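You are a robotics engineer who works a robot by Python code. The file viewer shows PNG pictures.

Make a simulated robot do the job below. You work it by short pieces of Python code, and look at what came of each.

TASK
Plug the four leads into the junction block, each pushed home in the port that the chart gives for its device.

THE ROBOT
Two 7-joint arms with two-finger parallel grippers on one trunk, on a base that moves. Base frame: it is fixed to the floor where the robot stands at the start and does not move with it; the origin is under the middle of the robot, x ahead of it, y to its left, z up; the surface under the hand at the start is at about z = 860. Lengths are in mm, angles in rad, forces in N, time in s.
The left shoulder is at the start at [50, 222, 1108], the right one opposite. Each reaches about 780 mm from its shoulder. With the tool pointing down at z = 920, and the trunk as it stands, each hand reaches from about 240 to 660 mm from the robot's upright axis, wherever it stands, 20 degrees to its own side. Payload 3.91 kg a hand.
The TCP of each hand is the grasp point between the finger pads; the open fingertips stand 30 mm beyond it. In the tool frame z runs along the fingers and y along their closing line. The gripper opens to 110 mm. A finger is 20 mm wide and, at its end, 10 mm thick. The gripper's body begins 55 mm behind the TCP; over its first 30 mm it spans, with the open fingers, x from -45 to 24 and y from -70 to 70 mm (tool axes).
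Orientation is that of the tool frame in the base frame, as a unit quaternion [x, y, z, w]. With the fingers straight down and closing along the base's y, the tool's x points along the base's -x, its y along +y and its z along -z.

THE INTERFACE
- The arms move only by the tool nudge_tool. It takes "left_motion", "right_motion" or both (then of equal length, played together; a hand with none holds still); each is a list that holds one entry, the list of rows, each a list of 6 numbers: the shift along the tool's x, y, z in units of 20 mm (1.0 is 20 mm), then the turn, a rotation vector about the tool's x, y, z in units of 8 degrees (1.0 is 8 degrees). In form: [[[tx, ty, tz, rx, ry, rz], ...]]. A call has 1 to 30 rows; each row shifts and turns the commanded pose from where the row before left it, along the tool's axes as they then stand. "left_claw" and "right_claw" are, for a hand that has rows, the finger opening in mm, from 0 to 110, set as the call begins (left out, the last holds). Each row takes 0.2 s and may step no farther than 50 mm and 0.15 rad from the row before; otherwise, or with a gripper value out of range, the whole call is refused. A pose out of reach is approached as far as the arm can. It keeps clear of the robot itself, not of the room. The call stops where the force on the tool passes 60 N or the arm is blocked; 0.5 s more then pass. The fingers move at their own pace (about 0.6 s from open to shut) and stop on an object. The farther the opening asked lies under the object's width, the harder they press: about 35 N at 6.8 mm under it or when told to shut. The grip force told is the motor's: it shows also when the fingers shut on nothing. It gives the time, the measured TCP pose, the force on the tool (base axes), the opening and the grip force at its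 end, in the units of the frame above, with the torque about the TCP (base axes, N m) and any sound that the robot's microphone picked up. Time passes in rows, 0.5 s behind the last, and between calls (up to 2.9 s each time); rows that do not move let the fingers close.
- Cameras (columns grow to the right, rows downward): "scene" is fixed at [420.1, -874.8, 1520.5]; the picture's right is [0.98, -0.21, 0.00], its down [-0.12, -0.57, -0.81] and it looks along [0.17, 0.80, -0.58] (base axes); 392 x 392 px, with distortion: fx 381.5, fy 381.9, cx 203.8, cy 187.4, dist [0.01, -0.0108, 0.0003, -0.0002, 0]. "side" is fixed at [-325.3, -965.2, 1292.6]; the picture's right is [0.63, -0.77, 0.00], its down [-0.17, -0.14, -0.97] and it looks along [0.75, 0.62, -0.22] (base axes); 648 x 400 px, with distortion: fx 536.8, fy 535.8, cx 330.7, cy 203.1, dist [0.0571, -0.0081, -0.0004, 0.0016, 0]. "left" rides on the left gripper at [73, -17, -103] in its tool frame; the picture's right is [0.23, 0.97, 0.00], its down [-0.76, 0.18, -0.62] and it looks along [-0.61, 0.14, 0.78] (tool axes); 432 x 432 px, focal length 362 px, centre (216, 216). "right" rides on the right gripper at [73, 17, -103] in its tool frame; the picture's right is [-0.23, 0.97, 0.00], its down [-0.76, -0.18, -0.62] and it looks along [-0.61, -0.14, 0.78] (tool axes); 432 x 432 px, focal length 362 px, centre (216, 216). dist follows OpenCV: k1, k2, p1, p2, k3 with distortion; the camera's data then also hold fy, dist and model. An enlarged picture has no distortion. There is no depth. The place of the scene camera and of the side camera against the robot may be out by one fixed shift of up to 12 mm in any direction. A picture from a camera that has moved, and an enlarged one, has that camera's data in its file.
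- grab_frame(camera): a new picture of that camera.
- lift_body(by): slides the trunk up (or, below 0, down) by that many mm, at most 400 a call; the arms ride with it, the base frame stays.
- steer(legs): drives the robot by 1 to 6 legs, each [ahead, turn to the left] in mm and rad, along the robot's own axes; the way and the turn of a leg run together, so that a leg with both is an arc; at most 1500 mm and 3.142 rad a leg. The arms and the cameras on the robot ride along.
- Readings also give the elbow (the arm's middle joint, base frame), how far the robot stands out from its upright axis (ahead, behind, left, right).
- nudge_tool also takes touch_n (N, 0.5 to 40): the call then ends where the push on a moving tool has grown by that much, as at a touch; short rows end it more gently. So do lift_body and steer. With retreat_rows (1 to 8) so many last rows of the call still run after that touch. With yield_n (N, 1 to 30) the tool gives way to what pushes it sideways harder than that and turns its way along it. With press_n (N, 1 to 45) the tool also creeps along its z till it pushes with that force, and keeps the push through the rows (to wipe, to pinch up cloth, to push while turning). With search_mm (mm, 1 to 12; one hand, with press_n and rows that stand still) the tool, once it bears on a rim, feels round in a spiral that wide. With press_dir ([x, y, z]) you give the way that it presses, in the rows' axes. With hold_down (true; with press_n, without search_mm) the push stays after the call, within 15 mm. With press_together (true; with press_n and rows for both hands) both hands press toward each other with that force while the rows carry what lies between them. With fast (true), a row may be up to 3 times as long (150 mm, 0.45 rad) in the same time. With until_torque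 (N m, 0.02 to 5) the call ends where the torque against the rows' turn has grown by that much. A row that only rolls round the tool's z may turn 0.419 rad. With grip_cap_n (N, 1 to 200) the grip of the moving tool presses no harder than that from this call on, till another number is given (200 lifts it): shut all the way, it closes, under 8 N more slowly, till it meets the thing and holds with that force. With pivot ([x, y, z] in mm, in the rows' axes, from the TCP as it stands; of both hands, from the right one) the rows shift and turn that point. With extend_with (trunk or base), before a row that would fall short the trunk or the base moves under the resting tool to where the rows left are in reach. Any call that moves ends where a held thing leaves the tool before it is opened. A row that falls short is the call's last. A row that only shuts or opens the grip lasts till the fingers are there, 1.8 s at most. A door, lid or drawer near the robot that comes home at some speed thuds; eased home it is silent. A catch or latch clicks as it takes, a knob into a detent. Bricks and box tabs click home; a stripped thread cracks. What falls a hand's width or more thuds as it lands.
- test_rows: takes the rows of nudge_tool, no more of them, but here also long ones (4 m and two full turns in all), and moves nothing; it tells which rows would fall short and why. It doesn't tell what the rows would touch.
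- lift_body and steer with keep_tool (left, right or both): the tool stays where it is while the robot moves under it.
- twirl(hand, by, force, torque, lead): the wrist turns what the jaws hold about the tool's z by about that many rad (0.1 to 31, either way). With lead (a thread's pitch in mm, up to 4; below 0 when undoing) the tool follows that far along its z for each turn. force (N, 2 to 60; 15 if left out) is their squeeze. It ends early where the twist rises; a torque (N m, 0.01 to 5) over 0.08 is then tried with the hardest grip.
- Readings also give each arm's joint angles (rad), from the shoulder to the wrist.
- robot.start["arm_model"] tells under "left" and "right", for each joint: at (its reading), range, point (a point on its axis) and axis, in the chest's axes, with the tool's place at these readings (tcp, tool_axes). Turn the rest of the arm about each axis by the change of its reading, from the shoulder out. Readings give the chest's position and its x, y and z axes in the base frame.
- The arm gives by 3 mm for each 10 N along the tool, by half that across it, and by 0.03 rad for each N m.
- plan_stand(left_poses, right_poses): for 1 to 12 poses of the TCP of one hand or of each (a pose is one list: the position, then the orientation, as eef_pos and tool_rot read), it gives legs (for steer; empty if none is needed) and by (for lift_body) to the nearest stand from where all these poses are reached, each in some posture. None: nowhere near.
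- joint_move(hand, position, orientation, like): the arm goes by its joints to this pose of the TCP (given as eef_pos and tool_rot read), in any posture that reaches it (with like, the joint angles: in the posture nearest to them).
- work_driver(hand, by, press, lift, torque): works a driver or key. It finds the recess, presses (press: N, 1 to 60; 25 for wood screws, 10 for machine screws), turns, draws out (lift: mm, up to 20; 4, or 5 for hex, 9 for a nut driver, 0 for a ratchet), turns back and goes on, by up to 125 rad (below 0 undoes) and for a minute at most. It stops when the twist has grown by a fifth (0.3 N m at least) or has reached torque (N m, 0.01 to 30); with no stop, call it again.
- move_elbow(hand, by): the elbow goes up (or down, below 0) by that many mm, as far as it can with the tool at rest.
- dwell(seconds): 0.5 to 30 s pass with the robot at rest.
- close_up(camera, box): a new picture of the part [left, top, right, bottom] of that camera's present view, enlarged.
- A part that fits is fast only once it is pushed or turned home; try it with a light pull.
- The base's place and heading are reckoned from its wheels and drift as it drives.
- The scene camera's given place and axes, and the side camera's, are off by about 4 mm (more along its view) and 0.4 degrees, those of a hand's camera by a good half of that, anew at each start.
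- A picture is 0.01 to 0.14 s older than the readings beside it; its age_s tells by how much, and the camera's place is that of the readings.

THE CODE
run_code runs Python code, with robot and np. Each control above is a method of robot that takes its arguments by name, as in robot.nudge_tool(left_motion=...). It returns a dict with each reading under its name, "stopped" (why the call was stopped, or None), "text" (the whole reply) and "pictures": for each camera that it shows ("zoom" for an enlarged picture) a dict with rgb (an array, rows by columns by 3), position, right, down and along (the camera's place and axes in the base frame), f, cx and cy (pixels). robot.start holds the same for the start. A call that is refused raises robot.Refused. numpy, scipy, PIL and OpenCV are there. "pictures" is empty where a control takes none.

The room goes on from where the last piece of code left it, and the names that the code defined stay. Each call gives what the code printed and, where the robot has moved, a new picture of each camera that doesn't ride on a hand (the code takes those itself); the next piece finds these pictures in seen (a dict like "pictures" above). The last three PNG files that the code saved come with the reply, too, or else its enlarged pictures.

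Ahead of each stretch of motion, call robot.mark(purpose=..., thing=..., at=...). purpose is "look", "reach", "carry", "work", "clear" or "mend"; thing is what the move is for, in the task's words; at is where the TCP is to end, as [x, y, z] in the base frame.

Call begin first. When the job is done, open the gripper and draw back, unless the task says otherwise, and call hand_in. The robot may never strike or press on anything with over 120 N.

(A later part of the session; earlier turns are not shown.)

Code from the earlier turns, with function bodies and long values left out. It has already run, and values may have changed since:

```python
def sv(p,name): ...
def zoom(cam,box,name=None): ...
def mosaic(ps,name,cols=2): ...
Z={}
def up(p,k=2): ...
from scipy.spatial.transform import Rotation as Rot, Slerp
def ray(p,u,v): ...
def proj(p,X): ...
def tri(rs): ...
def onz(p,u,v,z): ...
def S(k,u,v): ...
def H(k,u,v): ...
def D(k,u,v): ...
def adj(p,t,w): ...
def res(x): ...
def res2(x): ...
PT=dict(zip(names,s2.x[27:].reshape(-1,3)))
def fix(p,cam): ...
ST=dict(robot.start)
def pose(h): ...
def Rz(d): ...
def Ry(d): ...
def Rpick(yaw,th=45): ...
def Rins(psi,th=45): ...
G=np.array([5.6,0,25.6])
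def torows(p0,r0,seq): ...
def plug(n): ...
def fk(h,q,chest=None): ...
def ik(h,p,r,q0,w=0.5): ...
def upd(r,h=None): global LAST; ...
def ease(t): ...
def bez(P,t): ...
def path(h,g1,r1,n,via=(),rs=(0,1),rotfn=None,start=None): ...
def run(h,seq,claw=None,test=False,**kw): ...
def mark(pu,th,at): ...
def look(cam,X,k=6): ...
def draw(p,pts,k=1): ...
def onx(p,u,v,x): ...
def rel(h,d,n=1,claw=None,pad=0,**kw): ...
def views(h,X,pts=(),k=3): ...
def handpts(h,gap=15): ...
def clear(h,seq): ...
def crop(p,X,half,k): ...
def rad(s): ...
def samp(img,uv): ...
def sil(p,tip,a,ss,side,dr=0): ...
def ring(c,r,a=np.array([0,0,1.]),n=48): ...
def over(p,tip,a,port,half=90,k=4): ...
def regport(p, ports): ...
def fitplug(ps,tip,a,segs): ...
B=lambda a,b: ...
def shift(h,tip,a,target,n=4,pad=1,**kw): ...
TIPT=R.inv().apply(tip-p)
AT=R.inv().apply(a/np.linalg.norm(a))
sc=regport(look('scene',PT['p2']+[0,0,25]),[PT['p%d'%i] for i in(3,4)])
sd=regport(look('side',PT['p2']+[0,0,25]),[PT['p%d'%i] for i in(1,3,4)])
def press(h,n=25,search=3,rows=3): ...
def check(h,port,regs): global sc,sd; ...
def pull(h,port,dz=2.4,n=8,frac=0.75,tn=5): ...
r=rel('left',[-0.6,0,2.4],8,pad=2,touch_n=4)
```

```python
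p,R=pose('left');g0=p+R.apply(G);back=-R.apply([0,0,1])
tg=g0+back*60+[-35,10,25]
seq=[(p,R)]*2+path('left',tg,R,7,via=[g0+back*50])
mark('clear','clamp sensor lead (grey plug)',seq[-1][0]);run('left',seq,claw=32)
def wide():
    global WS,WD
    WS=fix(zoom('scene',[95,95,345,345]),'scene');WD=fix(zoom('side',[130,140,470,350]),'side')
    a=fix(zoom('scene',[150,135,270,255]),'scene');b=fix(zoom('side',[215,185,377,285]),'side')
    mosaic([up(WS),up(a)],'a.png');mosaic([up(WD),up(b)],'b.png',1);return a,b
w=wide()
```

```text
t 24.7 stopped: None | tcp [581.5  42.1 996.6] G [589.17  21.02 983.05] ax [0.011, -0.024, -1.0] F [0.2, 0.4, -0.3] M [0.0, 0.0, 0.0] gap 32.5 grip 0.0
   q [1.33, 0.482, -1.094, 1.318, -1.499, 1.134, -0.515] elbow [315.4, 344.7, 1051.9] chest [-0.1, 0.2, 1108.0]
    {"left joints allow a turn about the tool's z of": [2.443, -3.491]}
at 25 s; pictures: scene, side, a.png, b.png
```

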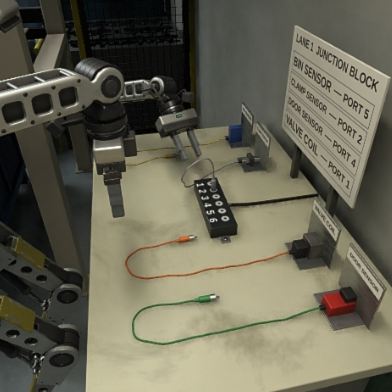

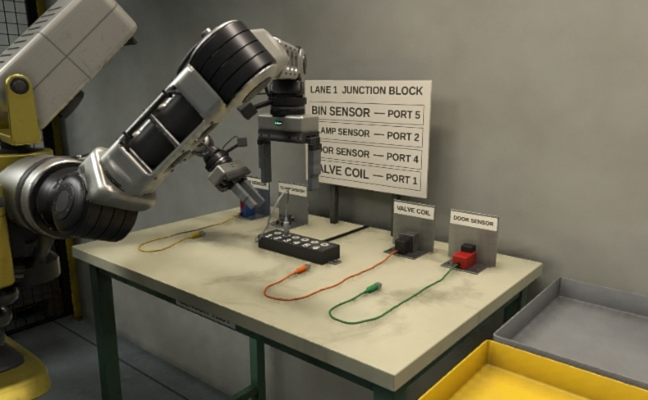

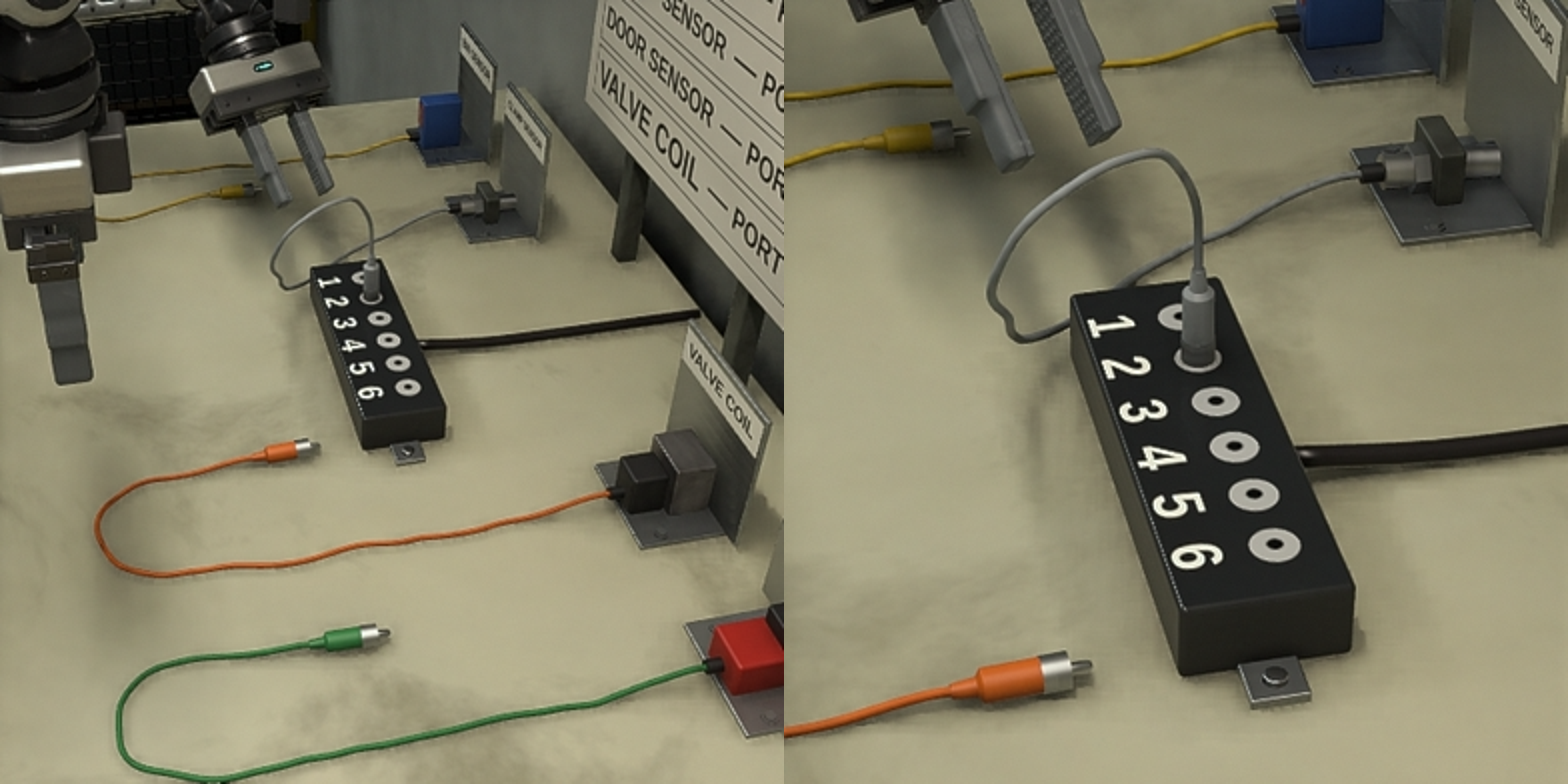

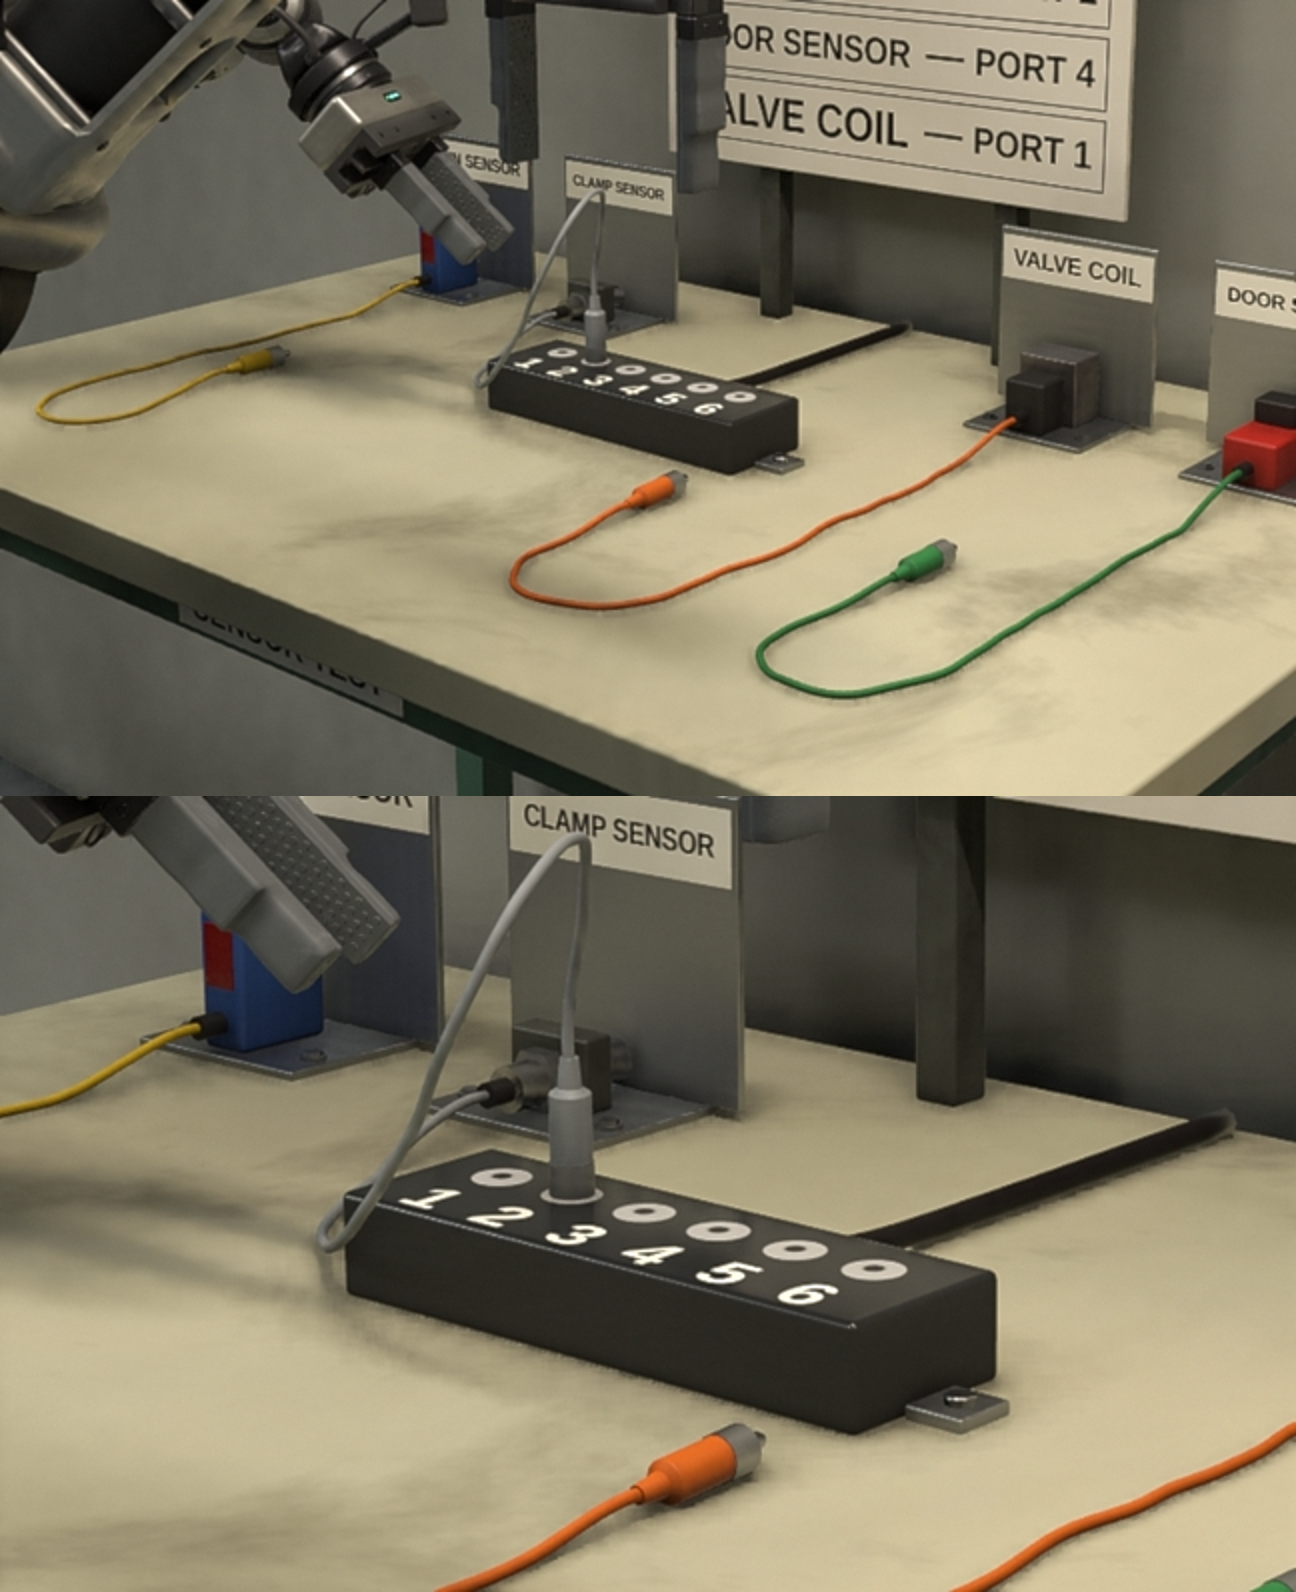

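```python
def poly(p,pts,z=862,k=2):
    P=np.array([onz(p,u/k,v/k,z) for u,v in pts]);return P
def L(P):return np.linalg.norm(np.diff(P,axis=0),axis=1).sum()
anc={'or':tri([ray(WS,612/2,493/2),ray(WD,1015/2,421/2)])[0],'gr':tri([ray(WS,707/2,665/2),ray(WD,1243/2,470/2)])[0],'ye':tri([ray(WS,408/2,135/2),ray(WD,419/2,282/2)])[0],'gy':tri([ray(WS,449/2,209/2),ray(WD,557/2,314/2)])[0]}
print(anc)
Po=poly(WD,[(940,470),(885,503),(830,524),(790,550),(720,574),(660,598),(600,607),(540,600),(514,580),(525,553),(570,535)])
Pg=poly(WD,[(1185,528),(1140,551),(1070,600),(1000,636),(945,673),(845,694),(790,683),(761,657),(780,631),(840,609)])
Py=poly(WD,[(360,312),(300,326),(230,344),(150,364),(70,388),(40,410),(70,422),(130,415),(180,391)])
for n,P,pt in(('or',Po,'p1'),('gr',Pg,'p4'),('ye',Py,'p5')):
    F=np.r_[[anc[n]],P,[PT[n+'_end']]];print(n,L(F),np.linalg.norm(anc[n]-PT[pt]-[0,0,46]),F[:,:2].round().tolist())
# grey arch
sp=np.array([(1199,265),(1198,210),(1180,168),(1150,151),(1100,165),(1050,197),(1010,240),(992,290),(1005,320),(1025,341),(1068,325)],float)-[784,0]
dp=np.array([(570,1055),(572,980),(583,900),(585,845),(570,838),(540,870),(495,945),(450,1040),(410,1130),(380,1190),(345,1235),(325,1245),(330,1225)],float)-[0,796]
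def dens(P,n=300):
    s=np.r_[0,np.cumsum(np.linalg.norm(np.diff(P,axis=0),axis=1))];t=np.linspace(0,s[-1],n);return np.c_[np.interp(t,s,P[:,0]),np.interp(t,s,P[:,1])]
def curve3(pa,A,pb,Bp,n=60):
    A=dens(A,n)/2;Bp=dens(Bp,n)/2;T=[[tri([ray(pa,*a),ray(pb,*b)]) for b in Bp] for a in A];C=np.array([[t[1][0] for t in row] for row in T])
    Dm=np.full((n+1,n+1),1e9);Dm[0,0]=0
    for i in range(n):
        for j in range(n):Dm[i+1,j+1]=C[i,j]+min(Dm[i,j],Dm[i,j+1]+.3,Dm[i+1,j]+.3)
    i=j=n;out=[]
    while i>0 and j>0:
        out.append(np.r_[T[i-1][j-1][0],C[i-1,j-1]]);k=np.argmin([Dm[i-1,j-1],Dm[i-1,j]+.3,Dm[i,j-1]+.3]);i,j=[(i-1,j-1),(i-1,j),(i,j-1)][k]
    return np.array(out[::-1])
GA=curve3(w[0],sp,w[1],dp);print(GA[::5].round())
print('chart corner',tri([ray(WS,588/2,127/2),ray(WD,670/2,150/2)]),'clamp sign',tri([ray(WS,510/2,83/2),ray(WD,566/2,157/2)]),tri([ray(WS,551/2,135/2),ray(WD,676/2,172/2)]))
```

```text
{'or': array([ 764.76, -284.85,  874.07]), 'gr': array([ 761.69, -447.76,  877.99]), 'ye': array([759.42, 293.61, 877.77]), 'gy': array([759.87, 132.23, 876.7 ])}
or 567.9524812440266 322.26691923050936 [[765.0, -285.0], [683.0, -283.0], [613.0, -291.0], [565.0, -286.0], [519.0, -293.0], [468.0, -286.0], [422.0, -283.0], [394.0, -266.0], [380.0, -235.0], [391.0, -205.0], [422.0, -181.0], [457.0, -181.0], [506.0, -180.0]]
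gr 557.1243789934231 381.8522164648791 [[762.0, -448.0], [690.0, -449.0], [642.0, -447.0], [557.0, -452.0], [495.0, -448.0], [442.0, -451.0], [393.0, -428.0], [386.0, -400.0], [400.0, -371.0], [430.0, -358.0], [471.0, -365.0], [516.0, -367.0]]
ye 557.0753210017466 439.80957493387433 [[759.0, 294.0], [701.0, 297.0], [643.0, 300.0], [577.0, 300.0], [507.0, 302.0], [436.0, 294.0], [394.0, 265.0], [392.0, 226.0], [427.0, 207.0], [481.0, 228.0], [524.0, 232.0]]
[[ 639.  -28.  943.    1.]
 [ 637.  -30.  964.    1.]
 [ 632.  -40.  986.    0.]
 [ 620.  -54. 1011.    0.]
 [ 603.  -67. 1025.    0.]
 [ 586.  -79. 1028.    1.]
 [ 570.  -92. 1029.    0.]
 [ 559.  -90. 1019.    0.]
 [ 549.  -86. 1004.    0.]
 [ 546.  -78.  986.    0.]
 [ 545.  -66.  967.    0.]
 [ 551.  -49.  945.    1.]
 [ 559.  -28.  922.    0.]
 [ 571.    1.  897.    1.]
 [ 592.   34.  882.    3.]]
chart corner (array([885.13, 113.25, 980.35]), [12.4, 12.4]) clamp sign (array([838.41, 196.36, 981.36]), [0.3, 0.3]) (array([837.9 ,  75.4 , 983.72]), [0.1, 0.1])
at 25 s; pictures: none, as the robot has not moved
```

```python
g,yaw=plug('gr');rp=Rpick(yaw)
for psi in(60,70,80,90):
    ri=Rins(psi);port='p4'
    s1=path('right',g+[0,0,30],rp,6,via=[g+[0,0,110]])
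    s2=[(g-rp.apply(G),rp)]
    tg=PT[port]+[0,0,41]
    s3=path('right',tg,ri,12,via=[g+[0,0,110],tg+[-40,-40,50]],rs=(.1,.92),start=s2[-1])
    seq=s1+s2+s3+[(PT[port]+[0,0,15]-ri.apply(G),ri)]
    print(psi,robot.test_rows(right_motion=[torows(*pose('right'),seq)])['text'])
    q=np.array(ST['right_joint angles'])
    for i,(p,R) in enumerate(seq):
        q,e=ik('right',p,R,q)
        if i in(6,10,14,19):print('  ',q,round(e,1),fk('right',q)[2][3])
```

```text
60 right hand would fall short: row 16, 17, 18, 19, 20 (row 16: joint 1, 2 at its end (1 is at the shoulder); short by 8.0 mm and 0.052 rad; another posture of the arm reaches the last pose; with extend_with the robot looks for a place from which the rows are in reach)
   [-1.01  2.01  0.57  1.88 -2.39  0.58 -1.82] 0.0 [ 173.16 -487.37 1165.8 ]
   [-0.9   2.16  0.71  1.76 -1.64  0.78 -1.81] 0.0 [ 196.21 -462.8  1205.79]
   [-1.15  2.5   0.99  1.33 -0.91  0.85 -1.18] 0.0 [ 281.14 -386.93 1198.97]
   [-1.15  2.57  0.75  1.44 -0.34  0.38 -1.03] 43.7 [ 290.61 -372.72 1199.1 ]
70 right hand would fall short: row 16, 17, 18, 19, 20 (row 16: joint 1, 2 at its end (1 is at the shoulder); short by 30.0 mm and 0.227 rad; another posture of the arm reaches the last pose; with extend_with the robot looks for a place from which the rows are in reach)
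   [-1.01  2.01  0.57  1.88 -2.39  0.58 -1.82] 0.0 [ 173.16 -487.37 1165.8 ]
   [-0.9   2.17  0.71  1.73 -1.59  0.8  -1.89] 0.0 [ 199.17 -460.35 1207.31]
   [-1.15  2.56  0.94  1.21 -0.74  0.95 -1.43] 0.0 [ 290.09 -371.77 1201.98]
   [-1.15  2.57  0.73  1.39 -0.2   0.5  -1.29] 55.2 [ 290.59 -372.86 1198.91]
80 right hand would fall short: row 15, 16, 17, 18, 19, 20 (row 15: joint 1, 2 at its end (1 is at the shoulder); short by 20.0 mm and 0.14 rad; another posture of the arm reaches the last pose; with extend_with the robot looks for a place from which the rows are in reach)
   [-1.01  2.01  0.57  1.88 -2.39  0.58 -1.82] 0.0 [ 173.16 -487.37 1165.8 ]
   [-0.9   2.18  0.72  1.71 -1.55  0.81 -1.96] 0.0 [ 202.08 -457.97 1208.57]
   [-1.15  2.57  0.93  1.17 -0.68  1.01 -1.58] 11.3 [ 290.72 -370.67 1202.12]
   [-1.15  2.57  0.73  1.35 -0.15  0.61 -1.46] 69.2 [ 290.58 -372.92 1198.84]
90 right hand would fall short: row 15, 16, 17, 18, 19, 20 (row 15: joint 1, 2 at its end (1 is at the shoulder); short by 37.0 mm and 0.227 rad; no clear posture reaches the last pose from here; it does with the base 100.0 mm ahead and 0.0 to the left; it does with the tool turned by [0.0, -0.192, -0.192] rad about the base axes; with extend_with the robot looks for a place from which the rows are in reach)
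   [-1.01  2.01  0.57  1.88 -2.39  0.58 -1.82] 0.0 [ 173.16 -487.37 1165.8 ]
   [-0.91  2.2   0.73  1.69 -1.52  0.83 -2.03] 0.0 [ 204.93 -455.63 1209.68]
   [-1.15  2.57  0.93  1.15 -0.65  1.06 -1.71] 23.8 [ 290.71 -370.66 1202.14]
   [-1.15  2.57  0.73  1.32 -0.14  0.7  -1.59] 85.0 [ 290.58 -372.89 1198.88]
at 25 s; pictures: scene, side
```

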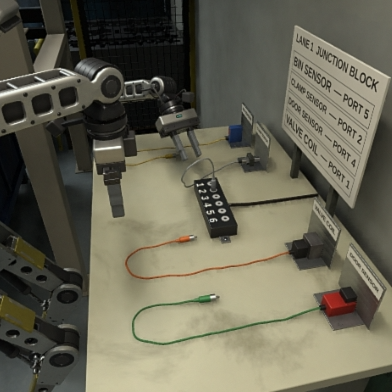

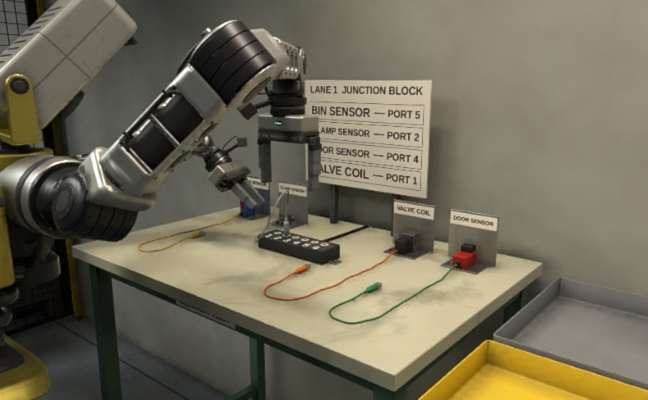

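```python
pp=g+[0,0,55]-rp.apply(G);q0=np.array(ST['right_joint angles'])
for nm,like in(('A',[1.7,1.1,-1.8,1.9,-2.4,.9,-1.7]),('B',[1.7,1.1,-1.8,1.9,.75,-.9,1.4])):
    q1,e=ik('right',pp,rp,np.array(like));print(nm,q1,e)
    sq=[]
    for t in np.linspace(0,1,9):
        P,R,pts=fk('right',q0+(q1-q0)*t);sq.append((P,R));print('  ',P.round(),R.apply([0,0,1]),pts[3].round())
    clear('right',sq)
```

```text
A [ 1.74  1.31 -1.86  1.92 -2.18  0.86 -2.23] 0.0019936654170055034
   [ 390. -278. 1124.] [-0.  0. -1.] [ 142. -425. 1306.]
   [ 392. -375. 1124.] [ 0.16 -0.05 -0.99] [  87. -455. 1291.]
   [ 381. -453. 1103.] [ 0.27 -0.09 -0.96] [  45. -480. 1258.]
   [ 375. -502. 1061.] [ 0.34 -0.1  -0.93] [  23. -499. 1215.]
   [ 385. -517. 1012.] [ 0.4  -0.1  -0.91] [  21. -512. 1170.]
   [ 413. -501.  969.] [ 0.47 -0.08 -0.88] [  38. -519. 1132.]
   [ 452. -464.  942.] [ 0.54 -0.06 -0.84] [  69. -520. 1108.]
   [ 492. -415.  935.] [ 0.62 -0.05 -0.78] [ 107. -515. 1103.]
   [ 525. -368.  945.] [ 0.71 -0.04 -0.71] [ 144. -505. 1118.]
clear [217, 220, 202, 163, 115, 74, 49, 44, 57] x max 571.0 y -576.0 -216.0
B [ 1.73  1.31 -1.85  1.92  0.97 -0.86  0.91] 0.0018640016423783175
   [ 390. -278. 1124.] [-0.  0. -1.] [ 142. -425. 1306.]
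   [ 403. -294. 1140.] [ 0.22  0.37 -0.9 ] [  87. -455. 1291.]
   [ 425. -321. 1167.] [ 0.5   0.6  -0.62] [  46. -480. 1258.]
   [ 451. -365. 1188.] [ 0.74  0.61 -0.27] [  23. -499. 1215.]
   [ 479. -414. 1181.] [ 0.9   0.44 -0.02] [  21. -512. 1170.]
   [ 509. -443. 1140.] [0.97 0.23 0.02] [  38. -519. 1132.]
   [ 537. -436. 1074.] [ 0.99  0.08 -0.15] [  69. -520. 1108.]
   [ 546. -402. 1003.] [ 0.91  0.02 -0.42] [ 107. -515. 1103.]
   [ 525. -368.  945.] [ 0.71 -0.04 -0.71] [ 144. -505. 1118.]
clear [217, 236, 268, 298, 268, 213, 151, 96, 57] x max 596.0 y -571.0 -216.0
at 25 s; pictures: none, as the robot has not moved
```

```python
q1,e=ik('right',pp,rp,np.array([1.7,1.1,-1.8,1.9,-2.4,.9,-1.7]))
mark('reach','door sensor lead (green plug)',pp)
r=upd(robot.joint_move(hand='right',position=pp.tolist(),orientation=rp.as_quat().tolist(),like=q1.tolist()),'right')
p,R=pose('right');gap=ST['right_finger_gap']/2
tips=[p+R.apply([x,y,30]) for x in(-10,10) for y in(-gap-10,-gap,gap,gap+10)]
v=views('right',g+[0,0,15],[PT['gr_tip'],PT['gr_end']]+tips)
```

```text
t 29.1 stopped: None | tcp [ 524.7 -367.7  945.1] G [ 538.85 -368.45  923.06] ax [0.999, -0.054, 0.001] F [-0.3, 0.3, 0.1] M [0.0, 0.02, 0.02] gap 109.9 grip 0.1
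   q [1.655, 1.318, -1.766, 1.922, -2.185, 0.88, -2.236] elbow [145.2, -504.3, 1109.8] chest [0.1, 0.2, 1107.7]
at 29 s; pictures: scene, side, a.png, b.png
```

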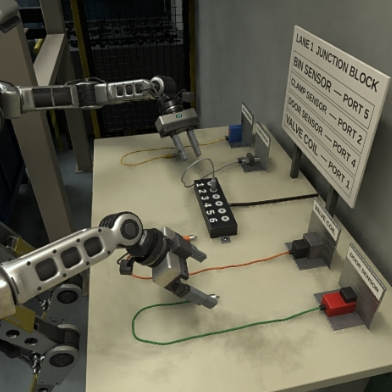

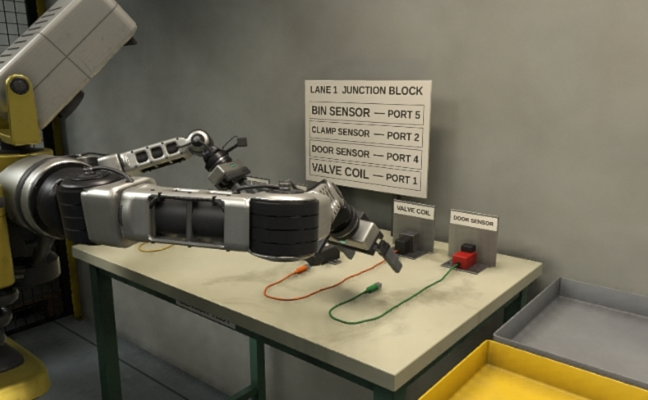

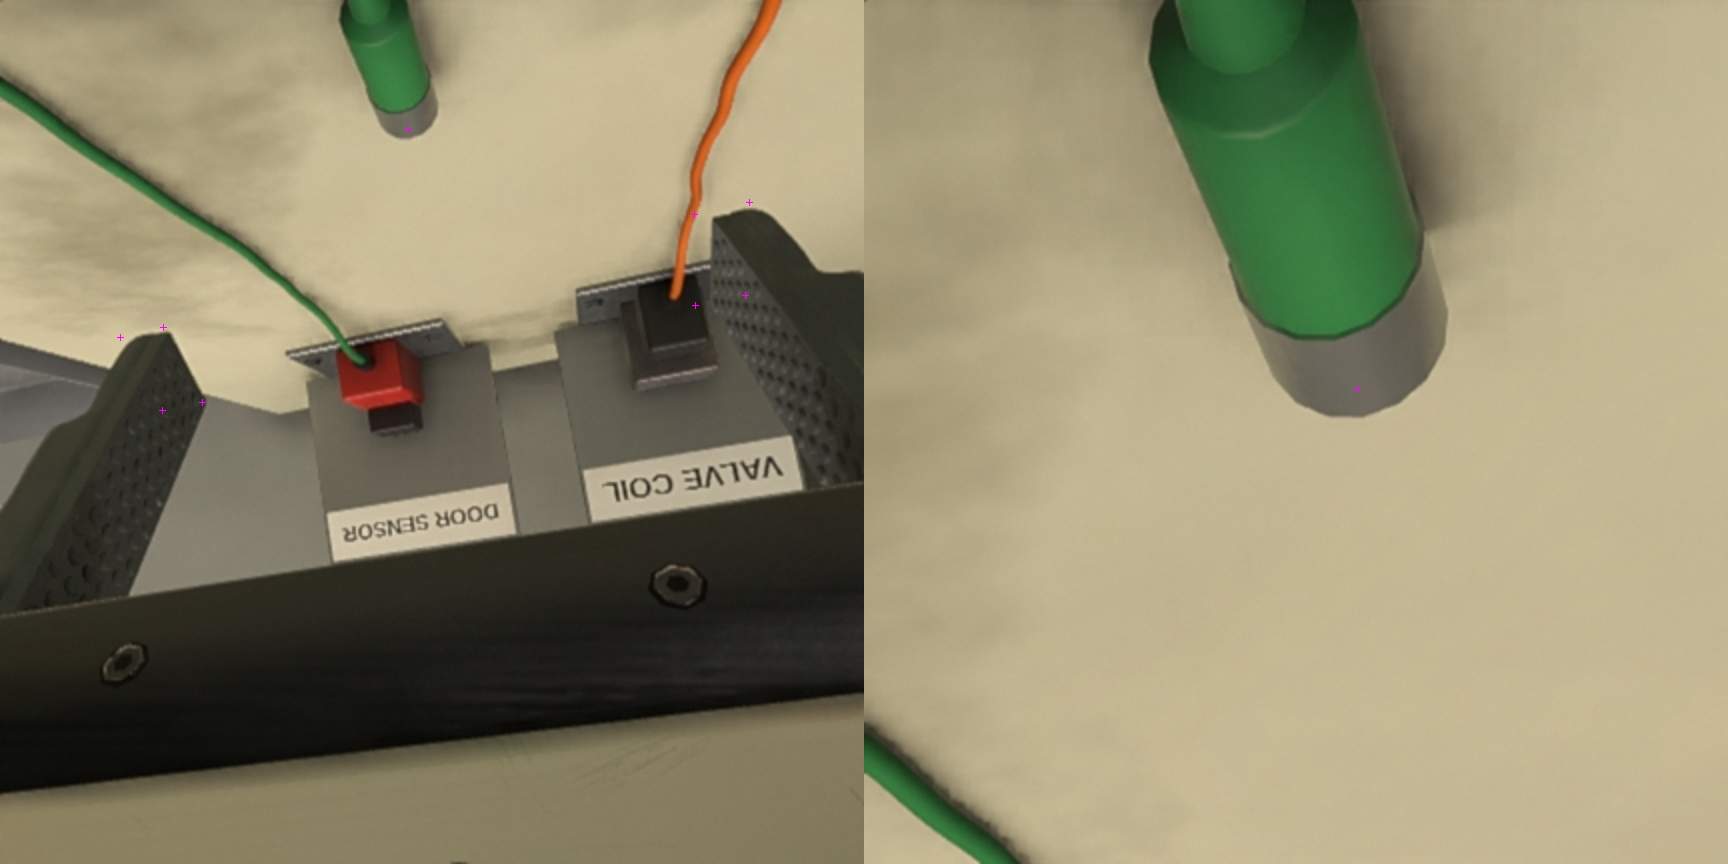

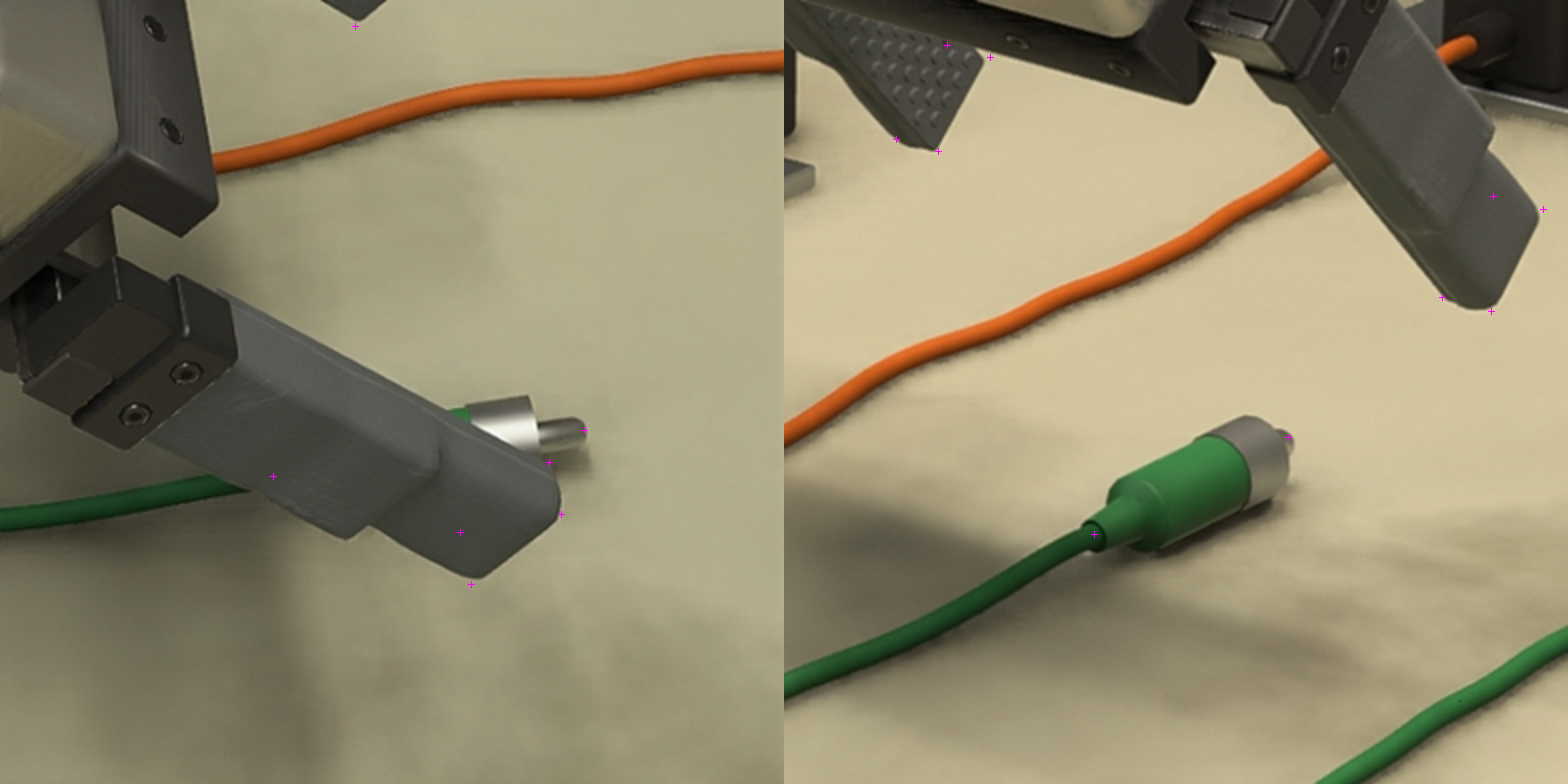

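```python
tg=np.array([g[0],g[1]-0.6,866.2])
seq=path('right',tg,rp,12);seq+=[seq[-1]]
mark('reach','door sensor lead (green plug)',seq[-1][0]);r=run('right',seq,claw=32,touch_n=4)
if r['stopped'] is None and abs(r['right_contact_force'][2])<3:
    r=rel('right',[0,0,0],1,claw=0)
p,R=pose('right')
v=views('right',g,[PT['gr_tip'],PT['gr_end']]);Z['r_grip']=v
```

```text
t 32.1 stopped: None | tcp [ 524.7 -367.2  887.3] G [ 538.89 -367.87  865.28] ax [0.999, -0.048, 0.003] F [0.5, 0.4, 0.7] M [-0.02, -0.02, -0.02] gap 32.2 grip 0.1
   q [1.522, 1.292, -1.801, 1.88, -2.342, 0.757, -2.126] elbow [147.9, -503.8, 1098.0] chest [0.0, 0.2, 1107.7]
    {"right joints allow a turn about the tool's z of": [5.236, -1.047]}
t 32.7 stopped: None | tcp [ 524.7 -367.1  887.5] G [ 538.89 -367.77  865.48] ax [0.999, -0.048, 0.003] F [-0.1, 1.1, 0.3] M [-0.01, 0.0, -0.03] gap 12.1 grip 35.3
   q [1.522, 1.292, -1.801, 1.88, -2.344, 0.757, -2.124] elbow [147.9, -503.8, 1098.0] chest [0.0, 0.2, 1107.7]
    {'left_mean force': [0.11, 0.1, -0.04], 'right_mean force': [0.31, -0.3, 0.45], "right joints allow a turn about the tool's z of": [5.236, -1.047]}
at 33 s; pictures: scene, side, a.png, b.png
```

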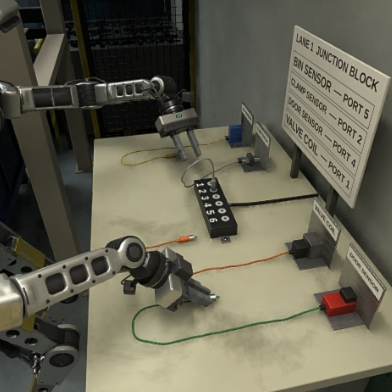

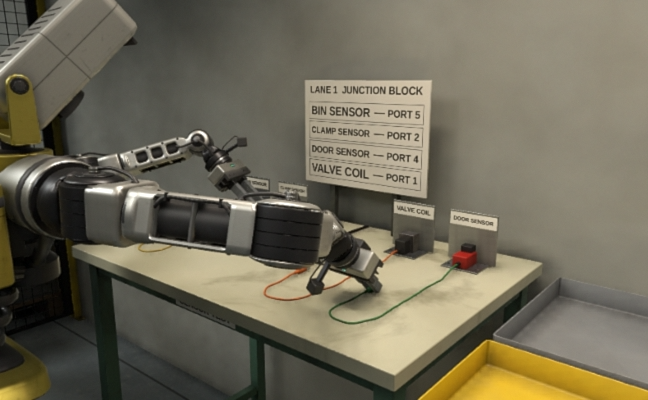

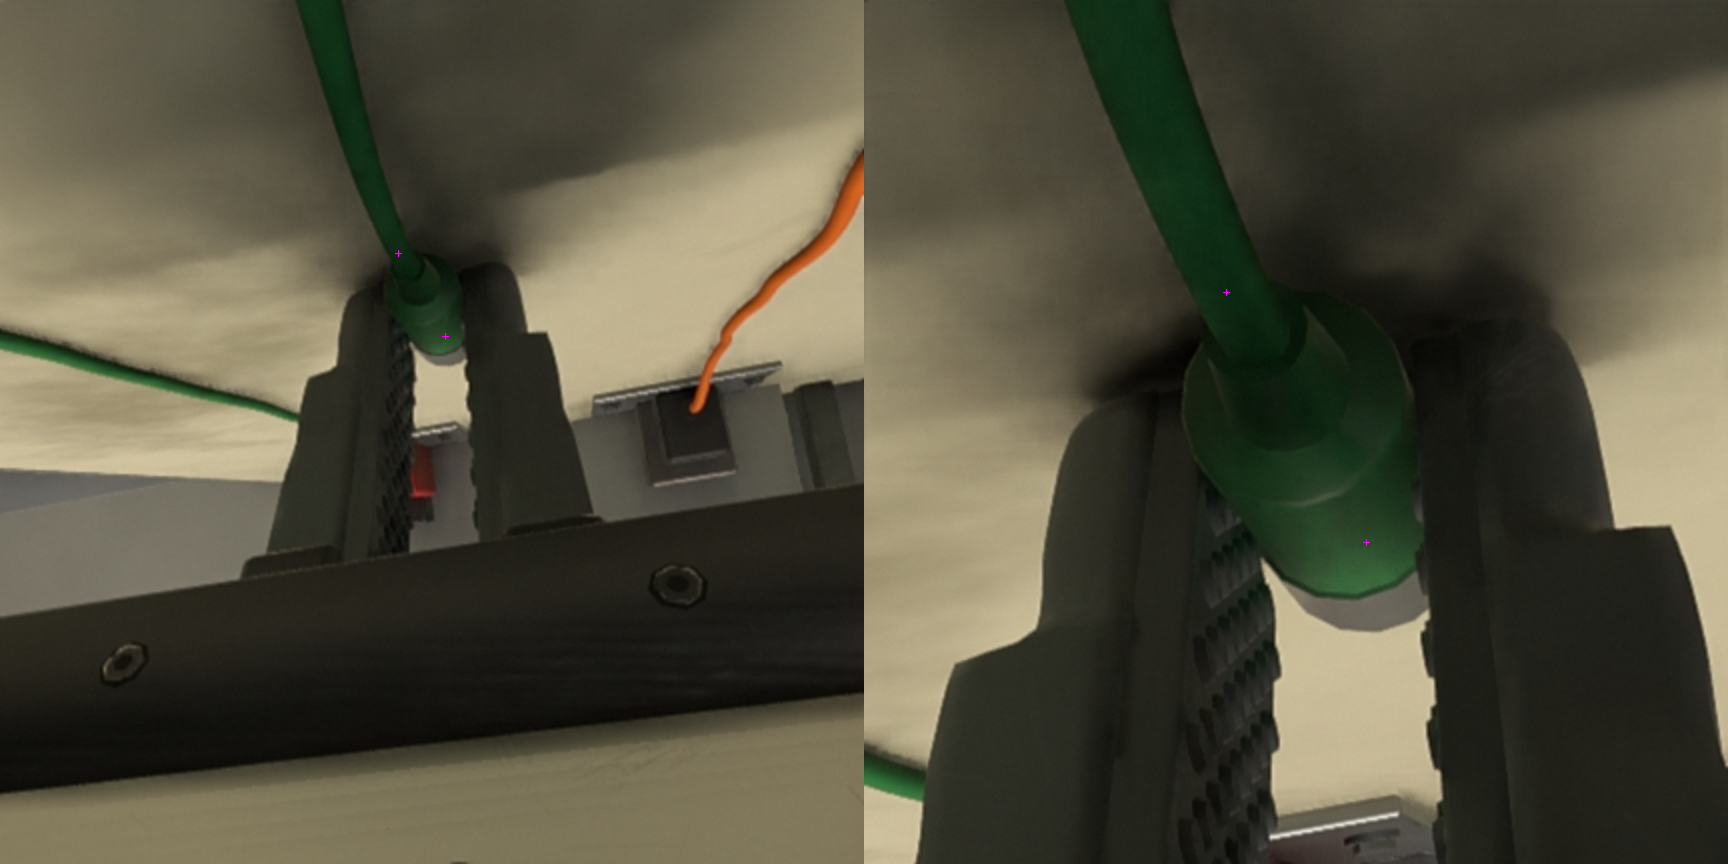

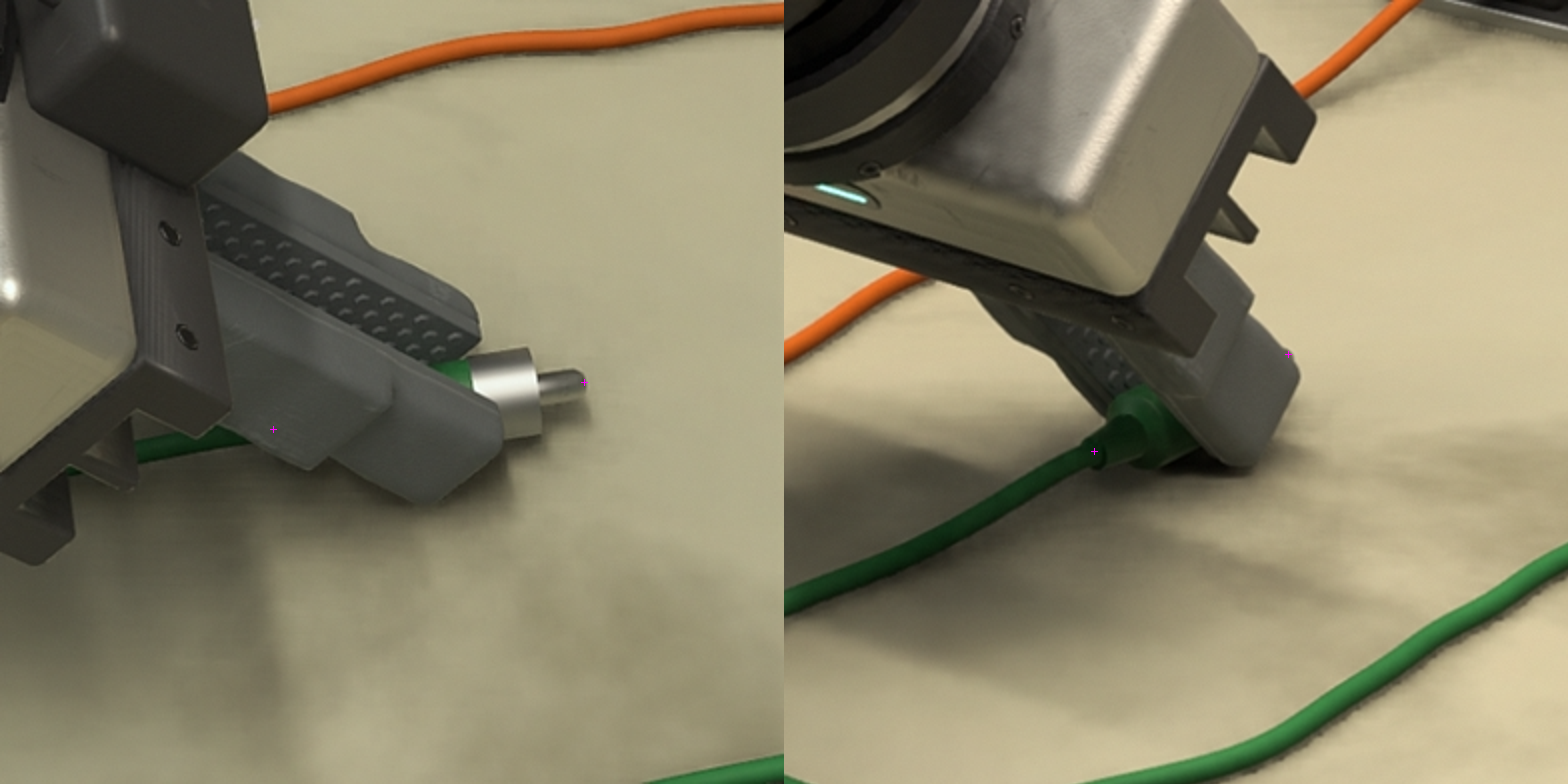

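```python
def inhand(h,n):
    global TIPT,AT
    p,R=pose(h);TIPT=R.inv().apply(PT[n+'_tip']-p);AT=R.inv().apply(PT[n+'_tip']-PT[n+'_end']);print(TIPT,AT/55)
    TIPT[1]=0;AT[1]=0;AT/=np.linalg.norm(AT)
def target(port,psi,dz):
    R=Rins(psi);R=Rot.from_rotvec(np.cross(R.apply(AT),[0,0,-1]))*R
    return PT[port]+[0,0,dz]+R.apply(G-TIPT),R
inhand('right','gr')
p,R=pose('right');g0=p+R.apply(G);tg,ri=target('p4',72,8)
seq=path('right',tg,ri,27,via=[g0+[0,10,110],tg+[-90,-40,65],tg+[-10,-5,35]],rs=(0.08,0.85))
clear('right',seq)
if run('right',seq+[(seq[-1][0]-[0,0,25],ri)],test=True):
    mark('carry','door sensor lead (green plug) to port 4',seq[-1][0]);run('right',seq+[seq[-1]]*3)
    p,R=pose('right');tip=p+R.apply(TIPT);print(tip)
    v=views('right',PT['p4']+[0,0,25],[tip,p+R.apply(TIPT-55*AT),PT['p4'],PT['p3']])
```

```text
[-18.7   -0.67  46.64] [-0.72 -0.    0.69]
clear [6, 14, 23, 33, 43, 53, 63, 73, 80, 86, 89, 91, 92, 54, 52, 50, 46, 42, 37, 32, 28, 23, 19, 15, 12, 9, 7] x max 684.0 y -427.0 -79.0
max step 25.0 0.13626883584074356
every row is in reach
t 38.8 stopped: None | tcp [ 631.4 -112.1  949.9] G [638.31 -90.83 936.25] ax [0.003, 0.022, -1.0] F [0.0, -0.3, 0.3] M [-0.02, -0.01, -0.01] gap 12.2 grip 35.0
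   q [1.445, 0.494, -1.403, 0.935, -1.073, 1.075, -0.984] elbow [319.8, -346.0, 1078.7] chest [0.6, 1.4, 1109.9]
    {'left_mean force': [-0.02, 0.09, -0.1], 'right_mean force': [0.02, 0.11, -0.46], "right joints allow a turn about the tool's z of": [4.363, -1.92]}
[637.69 -92.3  904.15]
at 39 s; pictures: scene, side, a.png, b.png
```

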